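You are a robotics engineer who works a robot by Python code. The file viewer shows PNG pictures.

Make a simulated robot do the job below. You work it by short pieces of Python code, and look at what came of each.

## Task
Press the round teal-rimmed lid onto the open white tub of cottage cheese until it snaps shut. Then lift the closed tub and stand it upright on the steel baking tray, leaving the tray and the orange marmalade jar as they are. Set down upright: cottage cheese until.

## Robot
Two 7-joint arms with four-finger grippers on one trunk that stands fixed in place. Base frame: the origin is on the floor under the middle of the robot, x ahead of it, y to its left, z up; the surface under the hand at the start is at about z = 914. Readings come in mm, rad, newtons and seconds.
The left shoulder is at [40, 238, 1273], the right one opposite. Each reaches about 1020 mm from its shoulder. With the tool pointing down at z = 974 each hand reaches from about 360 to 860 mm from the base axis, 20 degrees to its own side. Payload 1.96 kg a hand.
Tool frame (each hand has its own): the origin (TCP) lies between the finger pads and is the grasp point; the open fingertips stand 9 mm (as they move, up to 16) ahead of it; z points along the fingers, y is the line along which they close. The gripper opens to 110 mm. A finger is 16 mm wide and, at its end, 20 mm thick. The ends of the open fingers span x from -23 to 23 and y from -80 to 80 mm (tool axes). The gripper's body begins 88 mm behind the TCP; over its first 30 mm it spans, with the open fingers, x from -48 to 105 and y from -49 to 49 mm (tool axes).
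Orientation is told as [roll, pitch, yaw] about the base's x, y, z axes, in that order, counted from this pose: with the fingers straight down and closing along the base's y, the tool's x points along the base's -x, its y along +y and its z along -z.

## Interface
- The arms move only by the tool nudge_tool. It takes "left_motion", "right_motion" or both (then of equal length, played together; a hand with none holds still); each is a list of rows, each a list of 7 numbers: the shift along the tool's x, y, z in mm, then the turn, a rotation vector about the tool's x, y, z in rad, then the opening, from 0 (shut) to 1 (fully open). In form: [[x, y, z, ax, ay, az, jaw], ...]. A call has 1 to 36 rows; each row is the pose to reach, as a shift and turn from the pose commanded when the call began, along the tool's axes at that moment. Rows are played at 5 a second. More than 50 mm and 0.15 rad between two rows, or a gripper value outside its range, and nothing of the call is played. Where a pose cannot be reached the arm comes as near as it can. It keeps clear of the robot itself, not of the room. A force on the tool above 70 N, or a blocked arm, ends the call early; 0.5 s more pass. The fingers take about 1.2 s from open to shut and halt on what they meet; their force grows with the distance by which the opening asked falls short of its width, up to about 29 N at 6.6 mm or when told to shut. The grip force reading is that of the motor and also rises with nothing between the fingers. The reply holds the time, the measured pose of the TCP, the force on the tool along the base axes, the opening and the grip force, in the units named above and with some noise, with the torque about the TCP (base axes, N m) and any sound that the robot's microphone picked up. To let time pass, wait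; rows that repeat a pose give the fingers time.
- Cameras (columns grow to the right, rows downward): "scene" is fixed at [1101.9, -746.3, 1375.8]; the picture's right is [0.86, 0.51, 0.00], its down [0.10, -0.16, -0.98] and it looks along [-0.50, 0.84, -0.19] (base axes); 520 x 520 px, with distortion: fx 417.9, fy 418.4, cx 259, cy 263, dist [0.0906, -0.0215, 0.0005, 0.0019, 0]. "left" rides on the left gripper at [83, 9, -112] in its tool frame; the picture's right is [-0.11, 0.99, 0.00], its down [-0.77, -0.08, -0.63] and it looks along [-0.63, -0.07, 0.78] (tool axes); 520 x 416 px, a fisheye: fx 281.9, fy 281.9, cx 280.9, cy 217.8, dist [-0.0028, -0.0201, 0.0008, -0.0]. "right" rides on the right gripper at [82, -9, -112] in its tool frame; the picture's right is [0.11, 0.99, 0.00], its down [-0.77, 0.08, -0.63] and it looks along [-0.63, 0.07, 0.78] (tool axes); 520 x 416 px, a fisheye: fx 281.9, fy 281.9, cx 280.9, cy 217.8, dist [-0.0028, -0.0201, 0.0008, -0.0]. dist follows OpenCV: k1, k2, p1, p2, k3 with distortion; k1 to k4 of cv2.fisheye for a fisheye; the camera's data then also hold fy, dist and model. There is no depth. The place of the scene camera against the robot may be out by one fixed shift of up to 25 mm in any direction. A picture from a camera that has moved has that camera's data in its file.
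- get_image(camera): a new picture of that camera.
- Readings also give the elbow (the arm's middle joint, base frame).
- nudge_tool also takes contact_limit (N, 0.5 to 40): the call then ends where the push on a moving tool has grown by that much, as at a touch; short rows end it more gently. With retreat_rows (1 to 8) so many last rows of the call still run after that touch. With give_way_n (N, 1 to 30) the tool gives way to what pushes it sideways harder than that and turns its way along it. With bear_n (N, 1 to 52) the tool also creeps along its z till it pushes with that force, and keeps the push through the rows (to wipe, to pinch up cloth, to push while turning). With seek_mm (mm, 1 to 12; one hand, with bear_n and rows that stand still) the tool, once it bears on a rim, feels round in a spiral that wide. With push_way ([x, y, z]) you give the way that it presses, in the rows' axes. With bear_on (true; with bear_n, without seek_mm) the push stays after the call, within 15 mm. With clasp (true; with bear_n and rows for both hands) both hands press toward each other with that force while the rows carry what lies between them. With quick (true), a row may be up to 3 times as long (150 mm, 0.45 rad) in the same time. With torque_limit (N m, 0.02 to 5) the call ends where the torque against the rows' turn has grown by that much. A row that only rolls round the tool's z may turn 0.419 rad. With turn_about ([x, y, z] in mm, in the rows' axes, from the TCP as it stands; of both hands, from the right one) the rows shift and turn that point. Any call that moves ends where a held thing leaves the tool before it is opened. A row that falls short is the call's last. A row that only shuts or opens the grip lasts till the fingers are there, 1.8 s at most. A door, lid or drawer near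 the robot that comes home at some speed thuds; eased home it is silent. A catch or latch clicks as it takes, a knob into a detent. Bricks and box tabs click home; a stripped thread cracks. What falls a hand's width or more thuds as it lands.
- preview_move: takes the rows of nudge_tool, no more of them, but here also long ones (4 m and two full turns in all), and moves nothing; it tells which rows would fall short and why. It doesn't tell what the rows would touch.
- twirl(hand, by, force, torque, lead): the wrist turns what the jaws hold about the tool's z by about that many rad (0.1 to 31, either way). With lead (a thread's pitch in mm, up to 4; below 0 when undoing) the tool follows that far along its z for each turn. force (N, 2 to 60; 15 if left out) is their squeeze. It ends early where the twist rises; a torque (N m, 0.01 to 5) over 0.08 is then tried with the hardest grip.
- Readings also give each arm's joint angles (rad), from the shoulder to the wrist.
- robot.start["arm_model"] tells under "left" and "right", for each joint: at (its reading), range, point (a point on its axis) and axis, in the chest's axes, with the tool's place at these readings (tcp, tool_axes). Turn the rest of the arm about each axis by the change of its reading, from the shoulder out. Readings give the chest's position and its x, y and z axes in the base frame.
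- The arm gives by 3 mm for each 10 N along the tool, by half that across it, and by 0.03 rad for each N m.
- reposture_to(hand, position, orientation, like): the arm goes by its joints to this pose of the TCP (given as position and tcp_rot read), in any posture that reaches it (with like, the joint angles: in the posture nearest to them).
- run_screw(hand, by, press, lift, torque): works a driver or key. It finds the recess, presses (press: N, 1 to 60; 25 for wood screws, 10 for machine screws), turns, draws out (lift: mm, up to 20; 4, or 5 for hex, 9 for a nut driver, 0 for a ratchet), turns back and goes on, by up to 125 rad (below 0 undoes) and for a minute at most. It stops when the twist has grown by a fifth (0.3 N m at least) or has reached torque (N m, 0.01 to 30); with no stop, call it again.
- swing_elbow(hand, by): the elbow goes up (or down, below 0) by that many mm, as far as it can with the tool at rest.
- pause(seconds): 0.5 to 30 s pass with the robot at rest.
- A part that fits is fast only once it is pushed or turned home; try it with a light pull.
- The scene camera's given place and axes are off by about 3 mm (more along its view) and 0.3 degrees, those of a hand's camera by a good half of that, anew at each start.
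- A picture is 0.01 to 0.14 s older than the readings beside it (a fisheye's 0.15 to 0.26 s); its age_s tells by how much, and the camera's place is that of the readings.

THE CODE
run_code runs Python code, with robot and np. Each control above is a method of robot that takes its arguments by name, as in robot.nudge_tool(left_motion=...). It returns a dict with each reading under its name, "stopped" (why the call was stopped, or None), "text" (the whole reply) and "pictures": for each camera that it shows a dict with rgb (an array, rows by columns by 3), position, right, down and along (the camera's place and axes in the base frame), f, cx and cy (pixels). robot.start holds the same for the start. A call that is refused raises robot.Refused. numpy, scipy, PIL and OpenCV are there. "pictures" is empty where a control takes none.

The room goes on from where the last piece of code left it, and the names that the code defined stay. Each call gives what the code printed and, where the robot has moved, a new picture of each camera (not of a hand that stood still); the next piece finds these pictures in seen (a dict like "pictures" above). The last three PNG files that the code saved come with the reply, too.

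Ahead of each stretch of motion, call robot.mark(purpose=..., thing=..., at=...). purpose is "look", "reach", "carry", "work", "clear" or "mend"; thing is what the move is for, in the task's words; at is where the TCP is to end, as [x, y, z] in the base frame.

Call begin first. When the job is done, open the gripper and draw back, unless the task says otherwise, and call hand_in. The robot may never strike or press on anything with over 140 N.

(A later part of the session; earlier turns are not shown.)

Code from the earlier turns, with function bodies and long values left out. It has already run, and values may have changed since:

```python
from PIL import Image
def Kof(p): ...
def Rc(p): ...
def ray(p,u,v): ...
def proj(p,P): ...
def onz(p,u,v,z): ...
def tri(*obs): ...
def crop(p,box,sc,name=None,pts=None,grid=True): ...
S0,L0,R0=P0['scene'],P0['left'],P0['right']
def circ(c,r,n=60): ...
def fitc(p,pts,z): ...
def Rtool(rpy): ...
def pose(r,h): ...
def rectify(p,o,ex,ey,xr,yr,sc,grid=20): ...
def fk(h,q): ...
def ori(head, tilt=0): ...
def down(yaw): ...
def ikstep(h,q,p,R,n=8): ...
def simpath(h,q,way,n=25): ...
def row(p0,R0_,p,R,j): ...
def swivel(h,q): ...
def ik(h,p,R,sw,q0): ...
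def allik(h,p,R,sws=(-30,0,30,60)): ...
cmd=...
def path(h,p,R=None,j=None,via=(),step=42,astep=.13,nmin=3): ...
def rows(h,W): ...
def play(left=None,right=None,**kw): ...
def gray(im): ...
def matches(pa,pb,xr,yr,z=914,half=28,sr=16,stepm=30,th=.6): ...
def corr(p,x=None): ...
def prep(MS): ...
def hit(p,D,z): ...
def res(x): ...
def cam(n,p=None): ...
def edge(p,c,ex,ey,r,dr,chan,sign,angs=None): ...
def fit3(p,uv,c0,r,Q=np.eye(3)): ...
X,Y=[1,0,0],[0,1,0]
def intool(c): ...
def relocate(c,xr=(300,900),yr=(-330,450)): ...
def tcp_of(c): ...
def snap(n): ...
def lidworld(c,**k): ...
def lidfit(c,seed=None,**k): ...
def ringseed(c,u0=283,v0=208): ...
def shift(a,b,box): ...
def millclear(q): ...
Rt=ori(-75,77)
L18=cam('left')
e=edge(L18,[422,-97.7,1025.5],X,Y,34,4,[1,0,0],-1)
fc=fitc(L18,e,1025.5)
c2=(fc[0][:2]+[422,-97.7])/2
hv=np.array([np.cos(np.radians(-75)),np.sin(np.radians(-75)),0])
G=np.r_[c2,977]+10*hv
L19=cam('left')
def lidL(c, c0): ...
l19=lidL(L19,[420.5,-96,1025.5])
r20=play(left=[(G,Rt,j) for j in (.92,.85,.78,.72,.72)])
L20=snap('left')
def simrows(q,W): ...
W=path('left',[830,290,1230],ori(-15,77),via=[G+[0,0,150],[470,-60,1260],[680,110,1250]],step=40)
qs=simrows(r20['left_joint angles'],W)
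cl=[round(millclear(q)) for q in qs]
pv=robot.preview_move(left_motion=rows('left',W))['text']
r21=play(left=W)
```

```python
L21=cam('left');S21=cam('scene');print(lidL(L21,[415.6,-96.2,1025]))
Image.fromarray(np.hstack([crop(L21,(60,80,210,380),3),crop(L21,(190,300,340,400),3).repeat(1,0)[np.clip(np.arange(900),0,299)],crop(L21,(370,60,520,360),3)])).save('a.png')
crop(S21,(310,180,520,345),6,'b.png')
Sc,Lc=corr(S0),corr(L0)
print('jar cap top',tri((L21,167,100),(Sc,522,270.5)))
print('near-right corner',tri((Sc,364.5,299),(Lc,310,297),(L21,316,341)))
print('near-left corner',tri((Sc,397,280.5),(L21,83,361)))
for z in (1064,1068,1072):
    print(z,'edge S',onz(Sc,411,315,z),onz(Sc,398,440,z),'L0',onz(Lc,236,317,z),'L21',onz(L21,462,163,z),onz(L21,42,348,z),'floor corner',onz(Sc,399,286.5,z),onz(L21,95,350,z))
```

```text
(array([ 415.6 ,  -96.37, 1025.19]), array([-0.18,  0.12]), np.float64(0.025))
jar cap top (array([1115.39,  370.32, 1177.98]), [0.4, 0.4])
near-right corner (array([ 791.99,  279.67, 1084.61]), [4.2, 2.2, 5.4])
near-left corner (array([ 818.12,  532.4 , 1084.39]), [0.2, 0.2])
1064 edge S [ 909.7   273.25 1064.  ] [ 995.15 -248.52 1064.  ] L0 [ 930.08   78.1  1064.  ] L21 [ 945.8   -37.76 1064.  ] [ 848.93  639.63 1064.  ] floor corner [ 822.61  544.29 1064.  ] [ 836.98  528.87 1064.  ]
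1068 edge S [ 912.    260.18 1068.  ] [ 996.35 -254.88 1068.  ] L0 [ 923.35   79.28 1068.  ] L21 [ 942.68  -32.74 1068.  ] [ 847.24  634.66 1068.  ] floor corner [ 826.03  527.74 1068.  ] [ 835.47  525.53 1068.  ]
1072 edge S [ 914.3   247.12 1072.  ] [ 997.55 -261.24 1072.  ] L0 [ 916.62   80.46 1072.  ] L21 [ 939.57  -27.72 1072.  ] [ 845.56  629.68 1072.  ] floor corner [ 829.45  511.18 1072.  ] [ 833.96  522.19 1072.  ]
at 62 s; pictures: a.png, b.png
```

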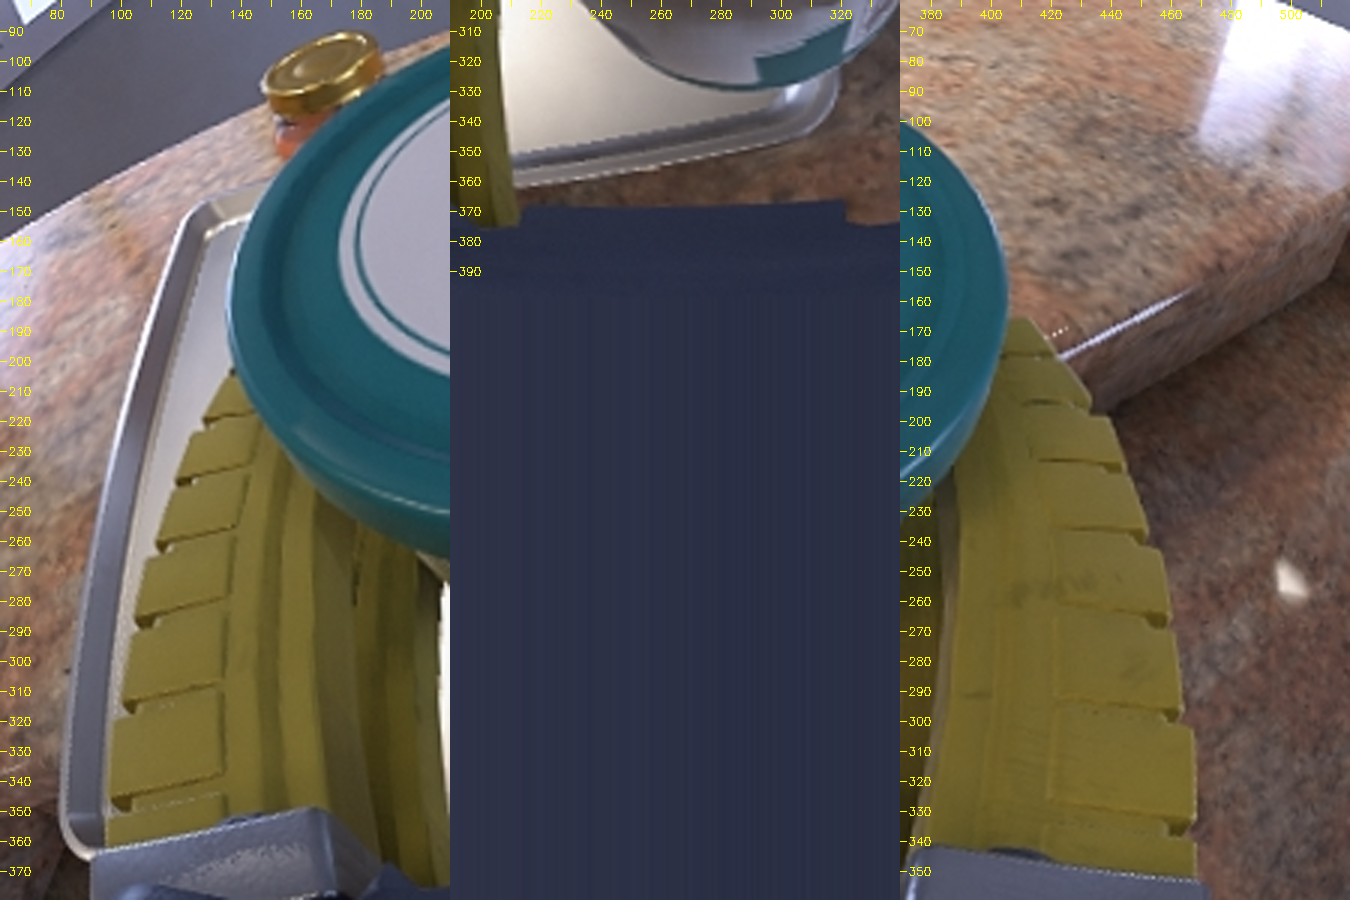

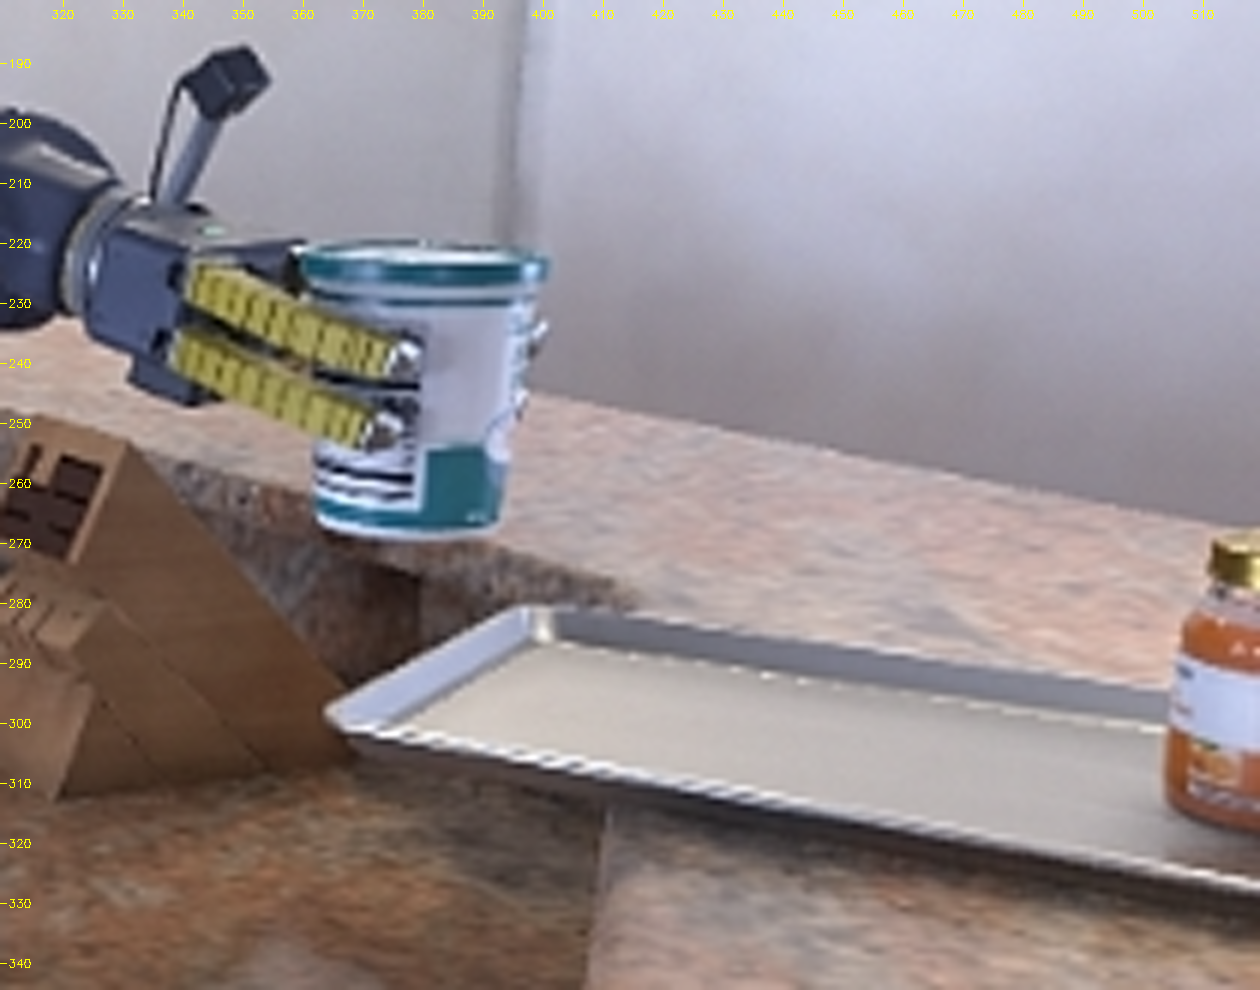

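```python
Rp=ori(-3,77)
W=path('left',[972,393,1144],Rp,via=[[920,360,1225],[972,393,1195]],step=28)
qs=simrows(r21['left_joint angles'],W+[(np.array([972,393,1125.]),Rp,.72)]);cl=[round(millclear(q)) for q in qs]
pv=robot.preview_move(left_motion=rows('left',W+[(np.array([972,393,1125.]),Rp,.72)]))['text'];print(len(W),pv,cl,qs[-1])
assert min(cl)>40 and pv=='every row is in reach'
robot.mark(purpose='carry',thing='closed tub of cottage cheese',at=[972,393,1132])
r22=play(left=W)
if not r22['stopped']: r23=play(left=path('left',[972,393,1125],step=2.2),contact_limit=4)
```

```text
14 every row is in reach [89, 91, 96, 102, 106, 108, 108, 105, 99, 91, 81, 73, 68, 67, 53] [ 1.57  0.61 -1.91  0.91  0.12 -0.26 -1.29]
time_s: 64.7
left_position: [971.2, 392.0, 1144.5]
left_tcp_rot: [0.012, 1.344, 3.098]
left_ft_force: [0.2, -0.5, -4.9]
left_moment: [-0.02, -0.04, 0.01]
left_finger_gap: 84.5
left_finger_force: 13.1
left_joint angles: [1.614, 0.611, -1.958, 0.934, 0.166, -0.257, -1.299]
left_elbow: [421.0, 467.2, 1274.3]
right_position: [421.2, -271.1, 1240.2]
right_tcp_rot: [0.003, -0.003, -0.415]
right_ft_force: [0.2, -0.7, 0.3]
right_moment: [-0.02, 0.02, 0.02]
right_finger_gap: 110.0
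right_finger_force: 0.0
right_joint angles: [1.979, 0.962, -1.489, 2.189, -1.913, 2.203, -2.224]
right_elbow: [293.9, -583.3, 1388.5]
left joints allow a turn about the tool's z of: [2.793, -6.283]
chest position: [0.5, 0.6, 1272.9]
chest axes: [[1.0, 0.0, -0.0002], [0.0, 1.0, 0.0], [0.0002, 0.0, 1.0]]
time_s: 67.0
left_position: [972.1, 393.2, 1133.4]
left_tcp_rot: [0.012, 1.344, 3.098]
left_ft_force: [-0.5, 0.2, -2.9]
left_moment: [0.02, -0.06, -0.01]
left_finger_gap: 84.5
left_finger_force: 13.2
left_joint angles: [1.588, 0.607, -1.93, 0.922, 0.138, -0.255, -1.295]
left_elbow: [421.8, 465.8, 1266.4]
right_position: [421.1, -271.1, 1240.2]
right_tcp_rot: [0.003, -0.003, -0.415]
right_ft_force: [0.7, 0.1, 0.3]
right_moment: [0.01, 0.0, -0.02]
right_finger_gap: 110.0
right_finger_force: 0.1
right_joint angles: [1.979, 0.962, -1.489, 2.189, -1.913, 2.204, -2.224]
right_elbow: [293.9, -583.3, 1388.5]
left joints allow a turn about the tool's z of: [2.793, -6.283]
chest position: [0.5, 0.6, 1272.9]
chest axes: [[1.0, 0.0, -0.0001], [0.0, 1.0, 0.0], [0.0001, 0.0, 1.0]]
stopped in row 9 (left hand): the force on the tool changed by as much as was asked; the commanded pose now lies on the row's line, as far along as the tool got
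at 67 s; pictures: scene, left
```

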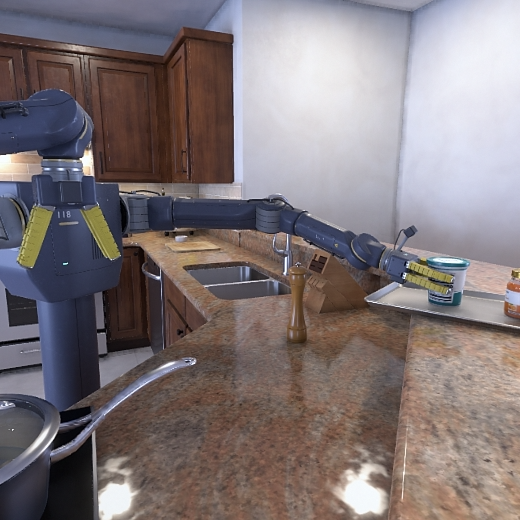

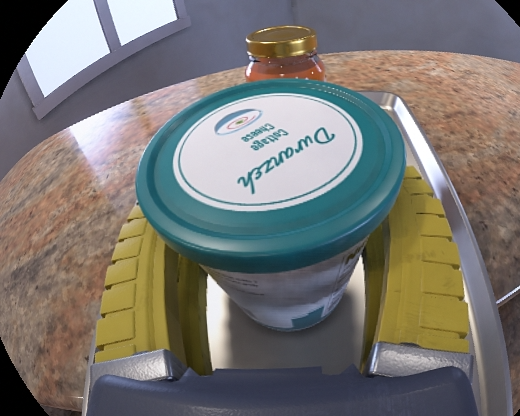

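```python
cmd['left'][0]=np.array([972,393,1133.4]);g=np.array([972,393,1132.4])
robot.mark(purpose='clear',thing='closed tub of cottage cheese',at=[800,402,1290])
r24=play(left=[(g,Rp,j) for j in (.72,.79,.86,.93,1.)])
assert r24['left_finger_gap']>106
W=path('left',[800,402,1290],via=[g-70*Rp[:,2],[860,399,1190]],step=32)
cl=[round(millclear(q)) for q in simrows(r24['left_joint angles'],W)];print(cl)
assert min(cl)>30
r25=play(left=W)
```

```text
time_s: 68.9
left_position: [971.9, 392.1, 1131.6]
left_tcp_rot: [0.005, 1.346, 3.093]
left_ft_force: [0.4, 0.2, 0.3]
left_mean force: [-0.04, -0.05, -0.06]
left_moment: [0.02, 0.01, 0.02]
left_finger_gap: 109.9
left_finger_force: 0.1
left_joint angles: [1.585, 0.607, -1.923, 0.918, 0.131, -0.255, -1.295]
left_elbow: [419.8, 466.0, 1266.1]
right_position: [420.9, -271.2, 1240.2]
right_tcp_rot: [0.003, -0.005, -0.415]
right_ft_force: [0.2, 0.5, -0.1]
right_mean force: [0.07, 0.19, 0.27]
right_moment: [0.01, 0.02, 0.02]
right_finger_gap: 110.0
right_finger_force: 0.1
right_joint angles: [1.979, 0.962, -1.489, 2.189, -1.913, 2.203, -2.224]
right_elbow: [293.9, -583.3, 1388.5]
left joints allow a turn about the tool's z of: [2.793, -6.283]
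chest position: [0.3, 0.6, 1272.9]
chest axes: [[1.0, 0.0, 0.0], [0.0, 1.0, 0.0], [0.0, 0.0, 1.0]]
[60, 62, 64, 67, 70, 74, 82, 95, 114, 133, 145, 149]
time_s: 71.8
left_position: [800.6, 401.5, 1289.5]
left_tcp_rot: [0.005, 1.346, 3.093]
left_ft_force: [-0.9, -0.3, 0.0]
left_moment: [0.0, -0.03, -0.02]
left_finger_gap: 109.9
left_finger_force: 0.0
left_joint angles: [2.068, 0.977, -2.122, 1.709, 0.592, -0.663, -1.454]
left_elbow: [286.5, 592.4, 1387.1]
right_position: [420.9, -271.1, 1240.2]
right_tcp_rot: [0.003, -0.003, -0.415]
right_ft_force: [-0.9, -0.1, 0.2]
right_moment: [-0.02, -0.03, -0.01]
right_finger_gap: 110.0
right_finger_force: 0.2
right_joint angles: [1.979, 0.962, -1.489, 2.189, -1.913, 2.203, -2.224]
right_elbow: [293.9, -583.3, 1388.5]
left joints allow a turn about the tool's z of: [1.92, -6.283]
chest position: [0.3, 0.7, 1272.9]
chest axes: [[1.0, 0.0, 0.0], [0.0, 1.0, 0.0], [0.0, 0.0, 1.0]]
at 72 s; pictures: scene, left
```

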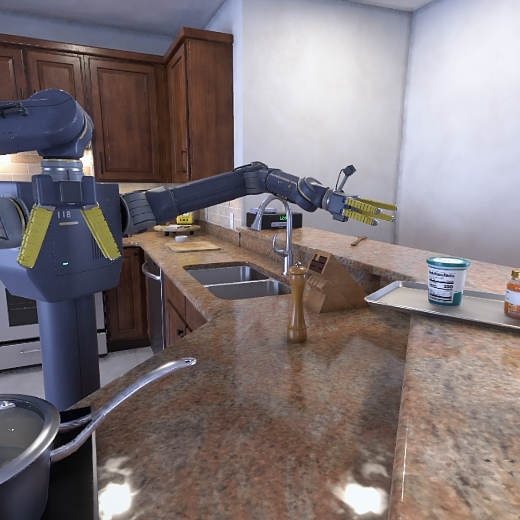

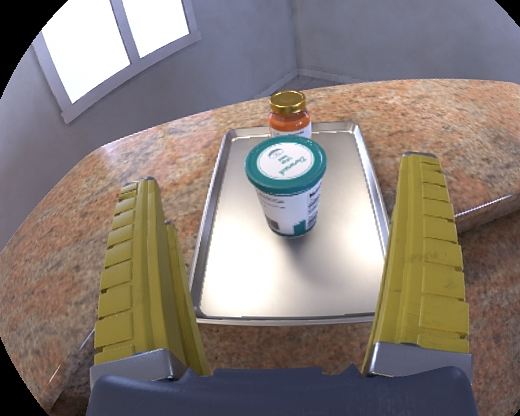

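```python
Sf=cam('scene');Lf=cam('left')
for n,b in dict(tray=(362,278,402,306),jar=(503,268,518,316),mill=(286,262,310,342)).items():print(n,shift(S0,Sf,b))
Image.fromarray(np.vstack([crop(s_,(350,245,520,340),7) for s_ in(S0,Sf)])).save('a.png')
crop(Lf,(225,85,345,250),6,'b.png')
```

```text
tray (array([-0.04,  0.01]), 0.99)
jar (array([-0.01, -0.01]), 0.99)
mill (array([ 0.05, -0.02]), 0.99)
at 72 s; pictures: a.png, b.png
```

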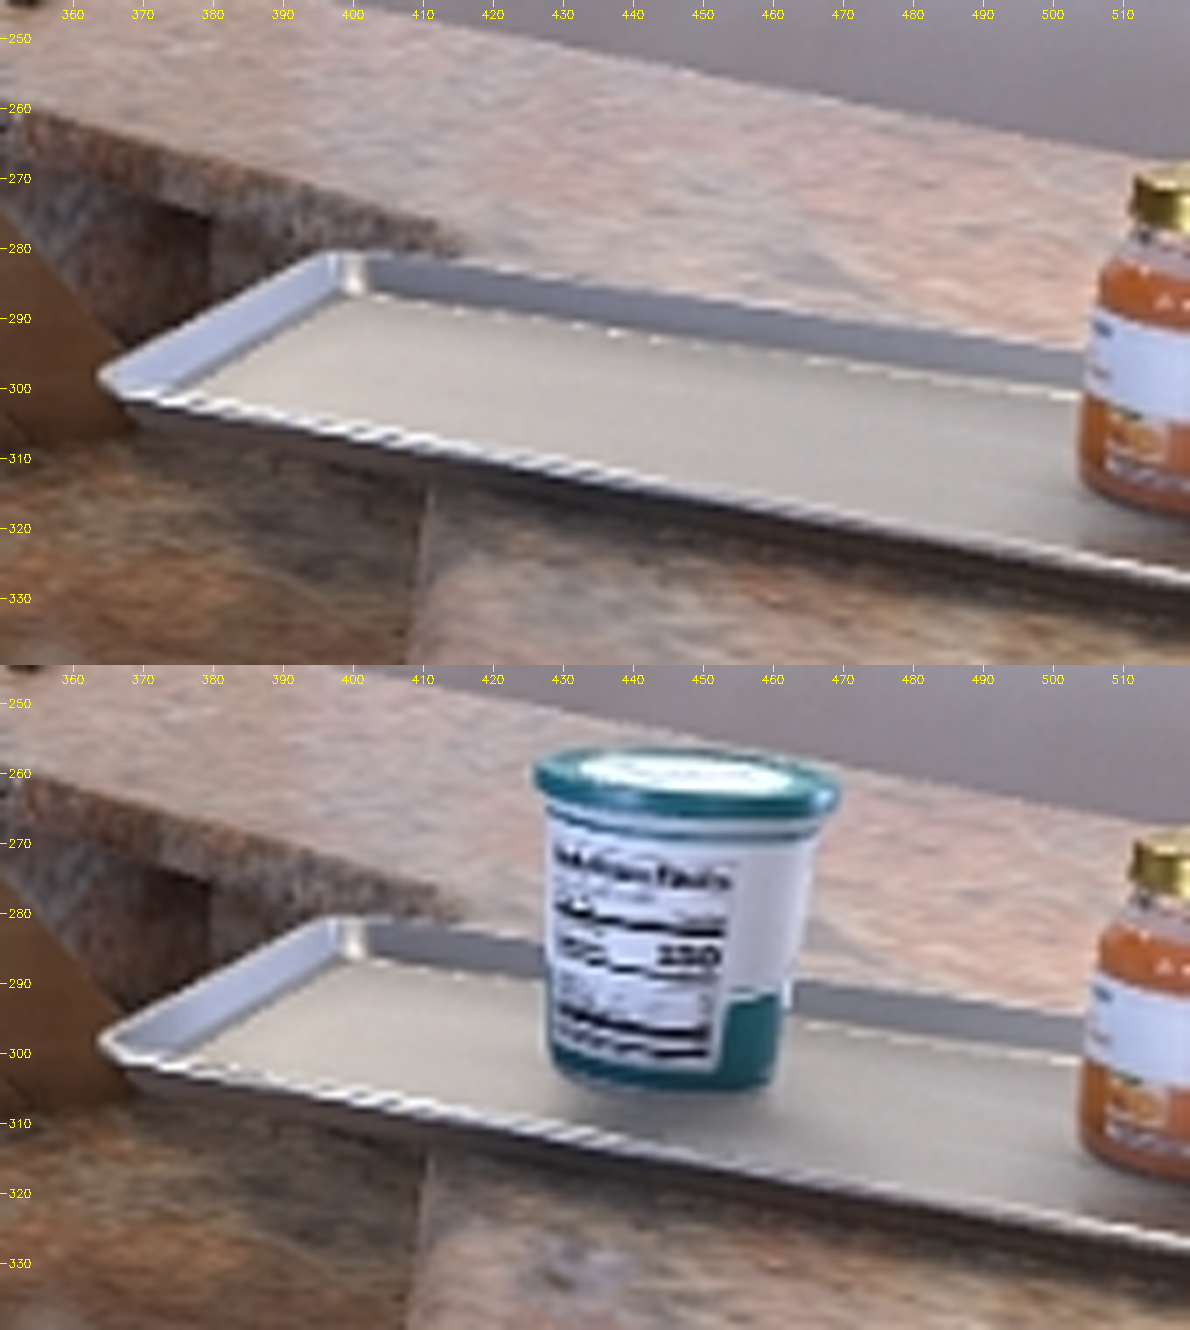

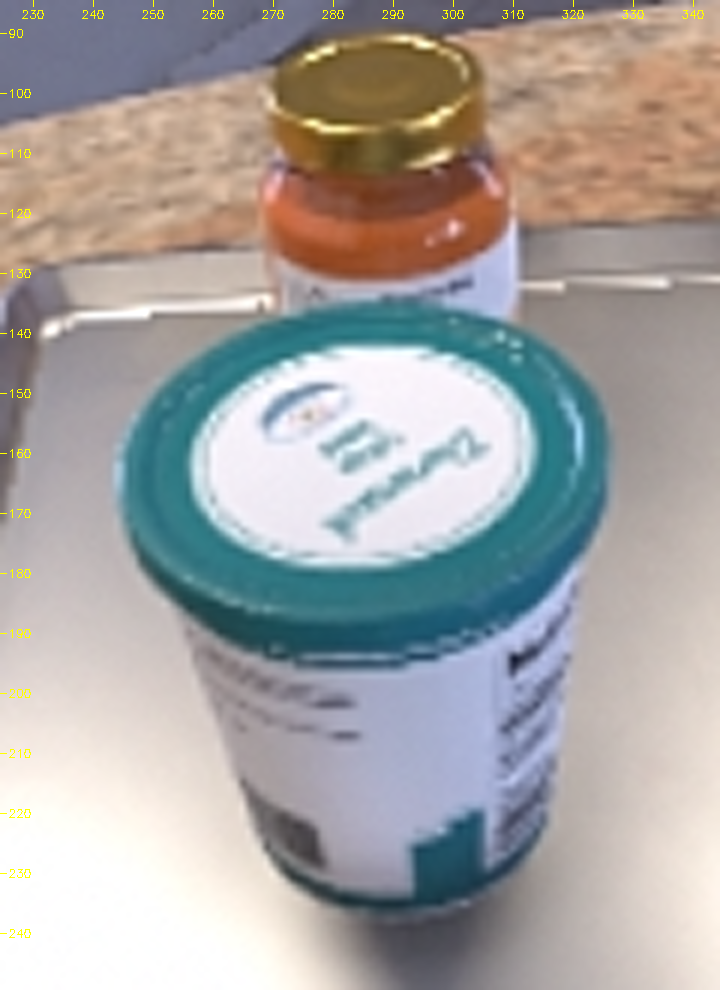

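Request:
hand_in()

```text
Handed in.
```

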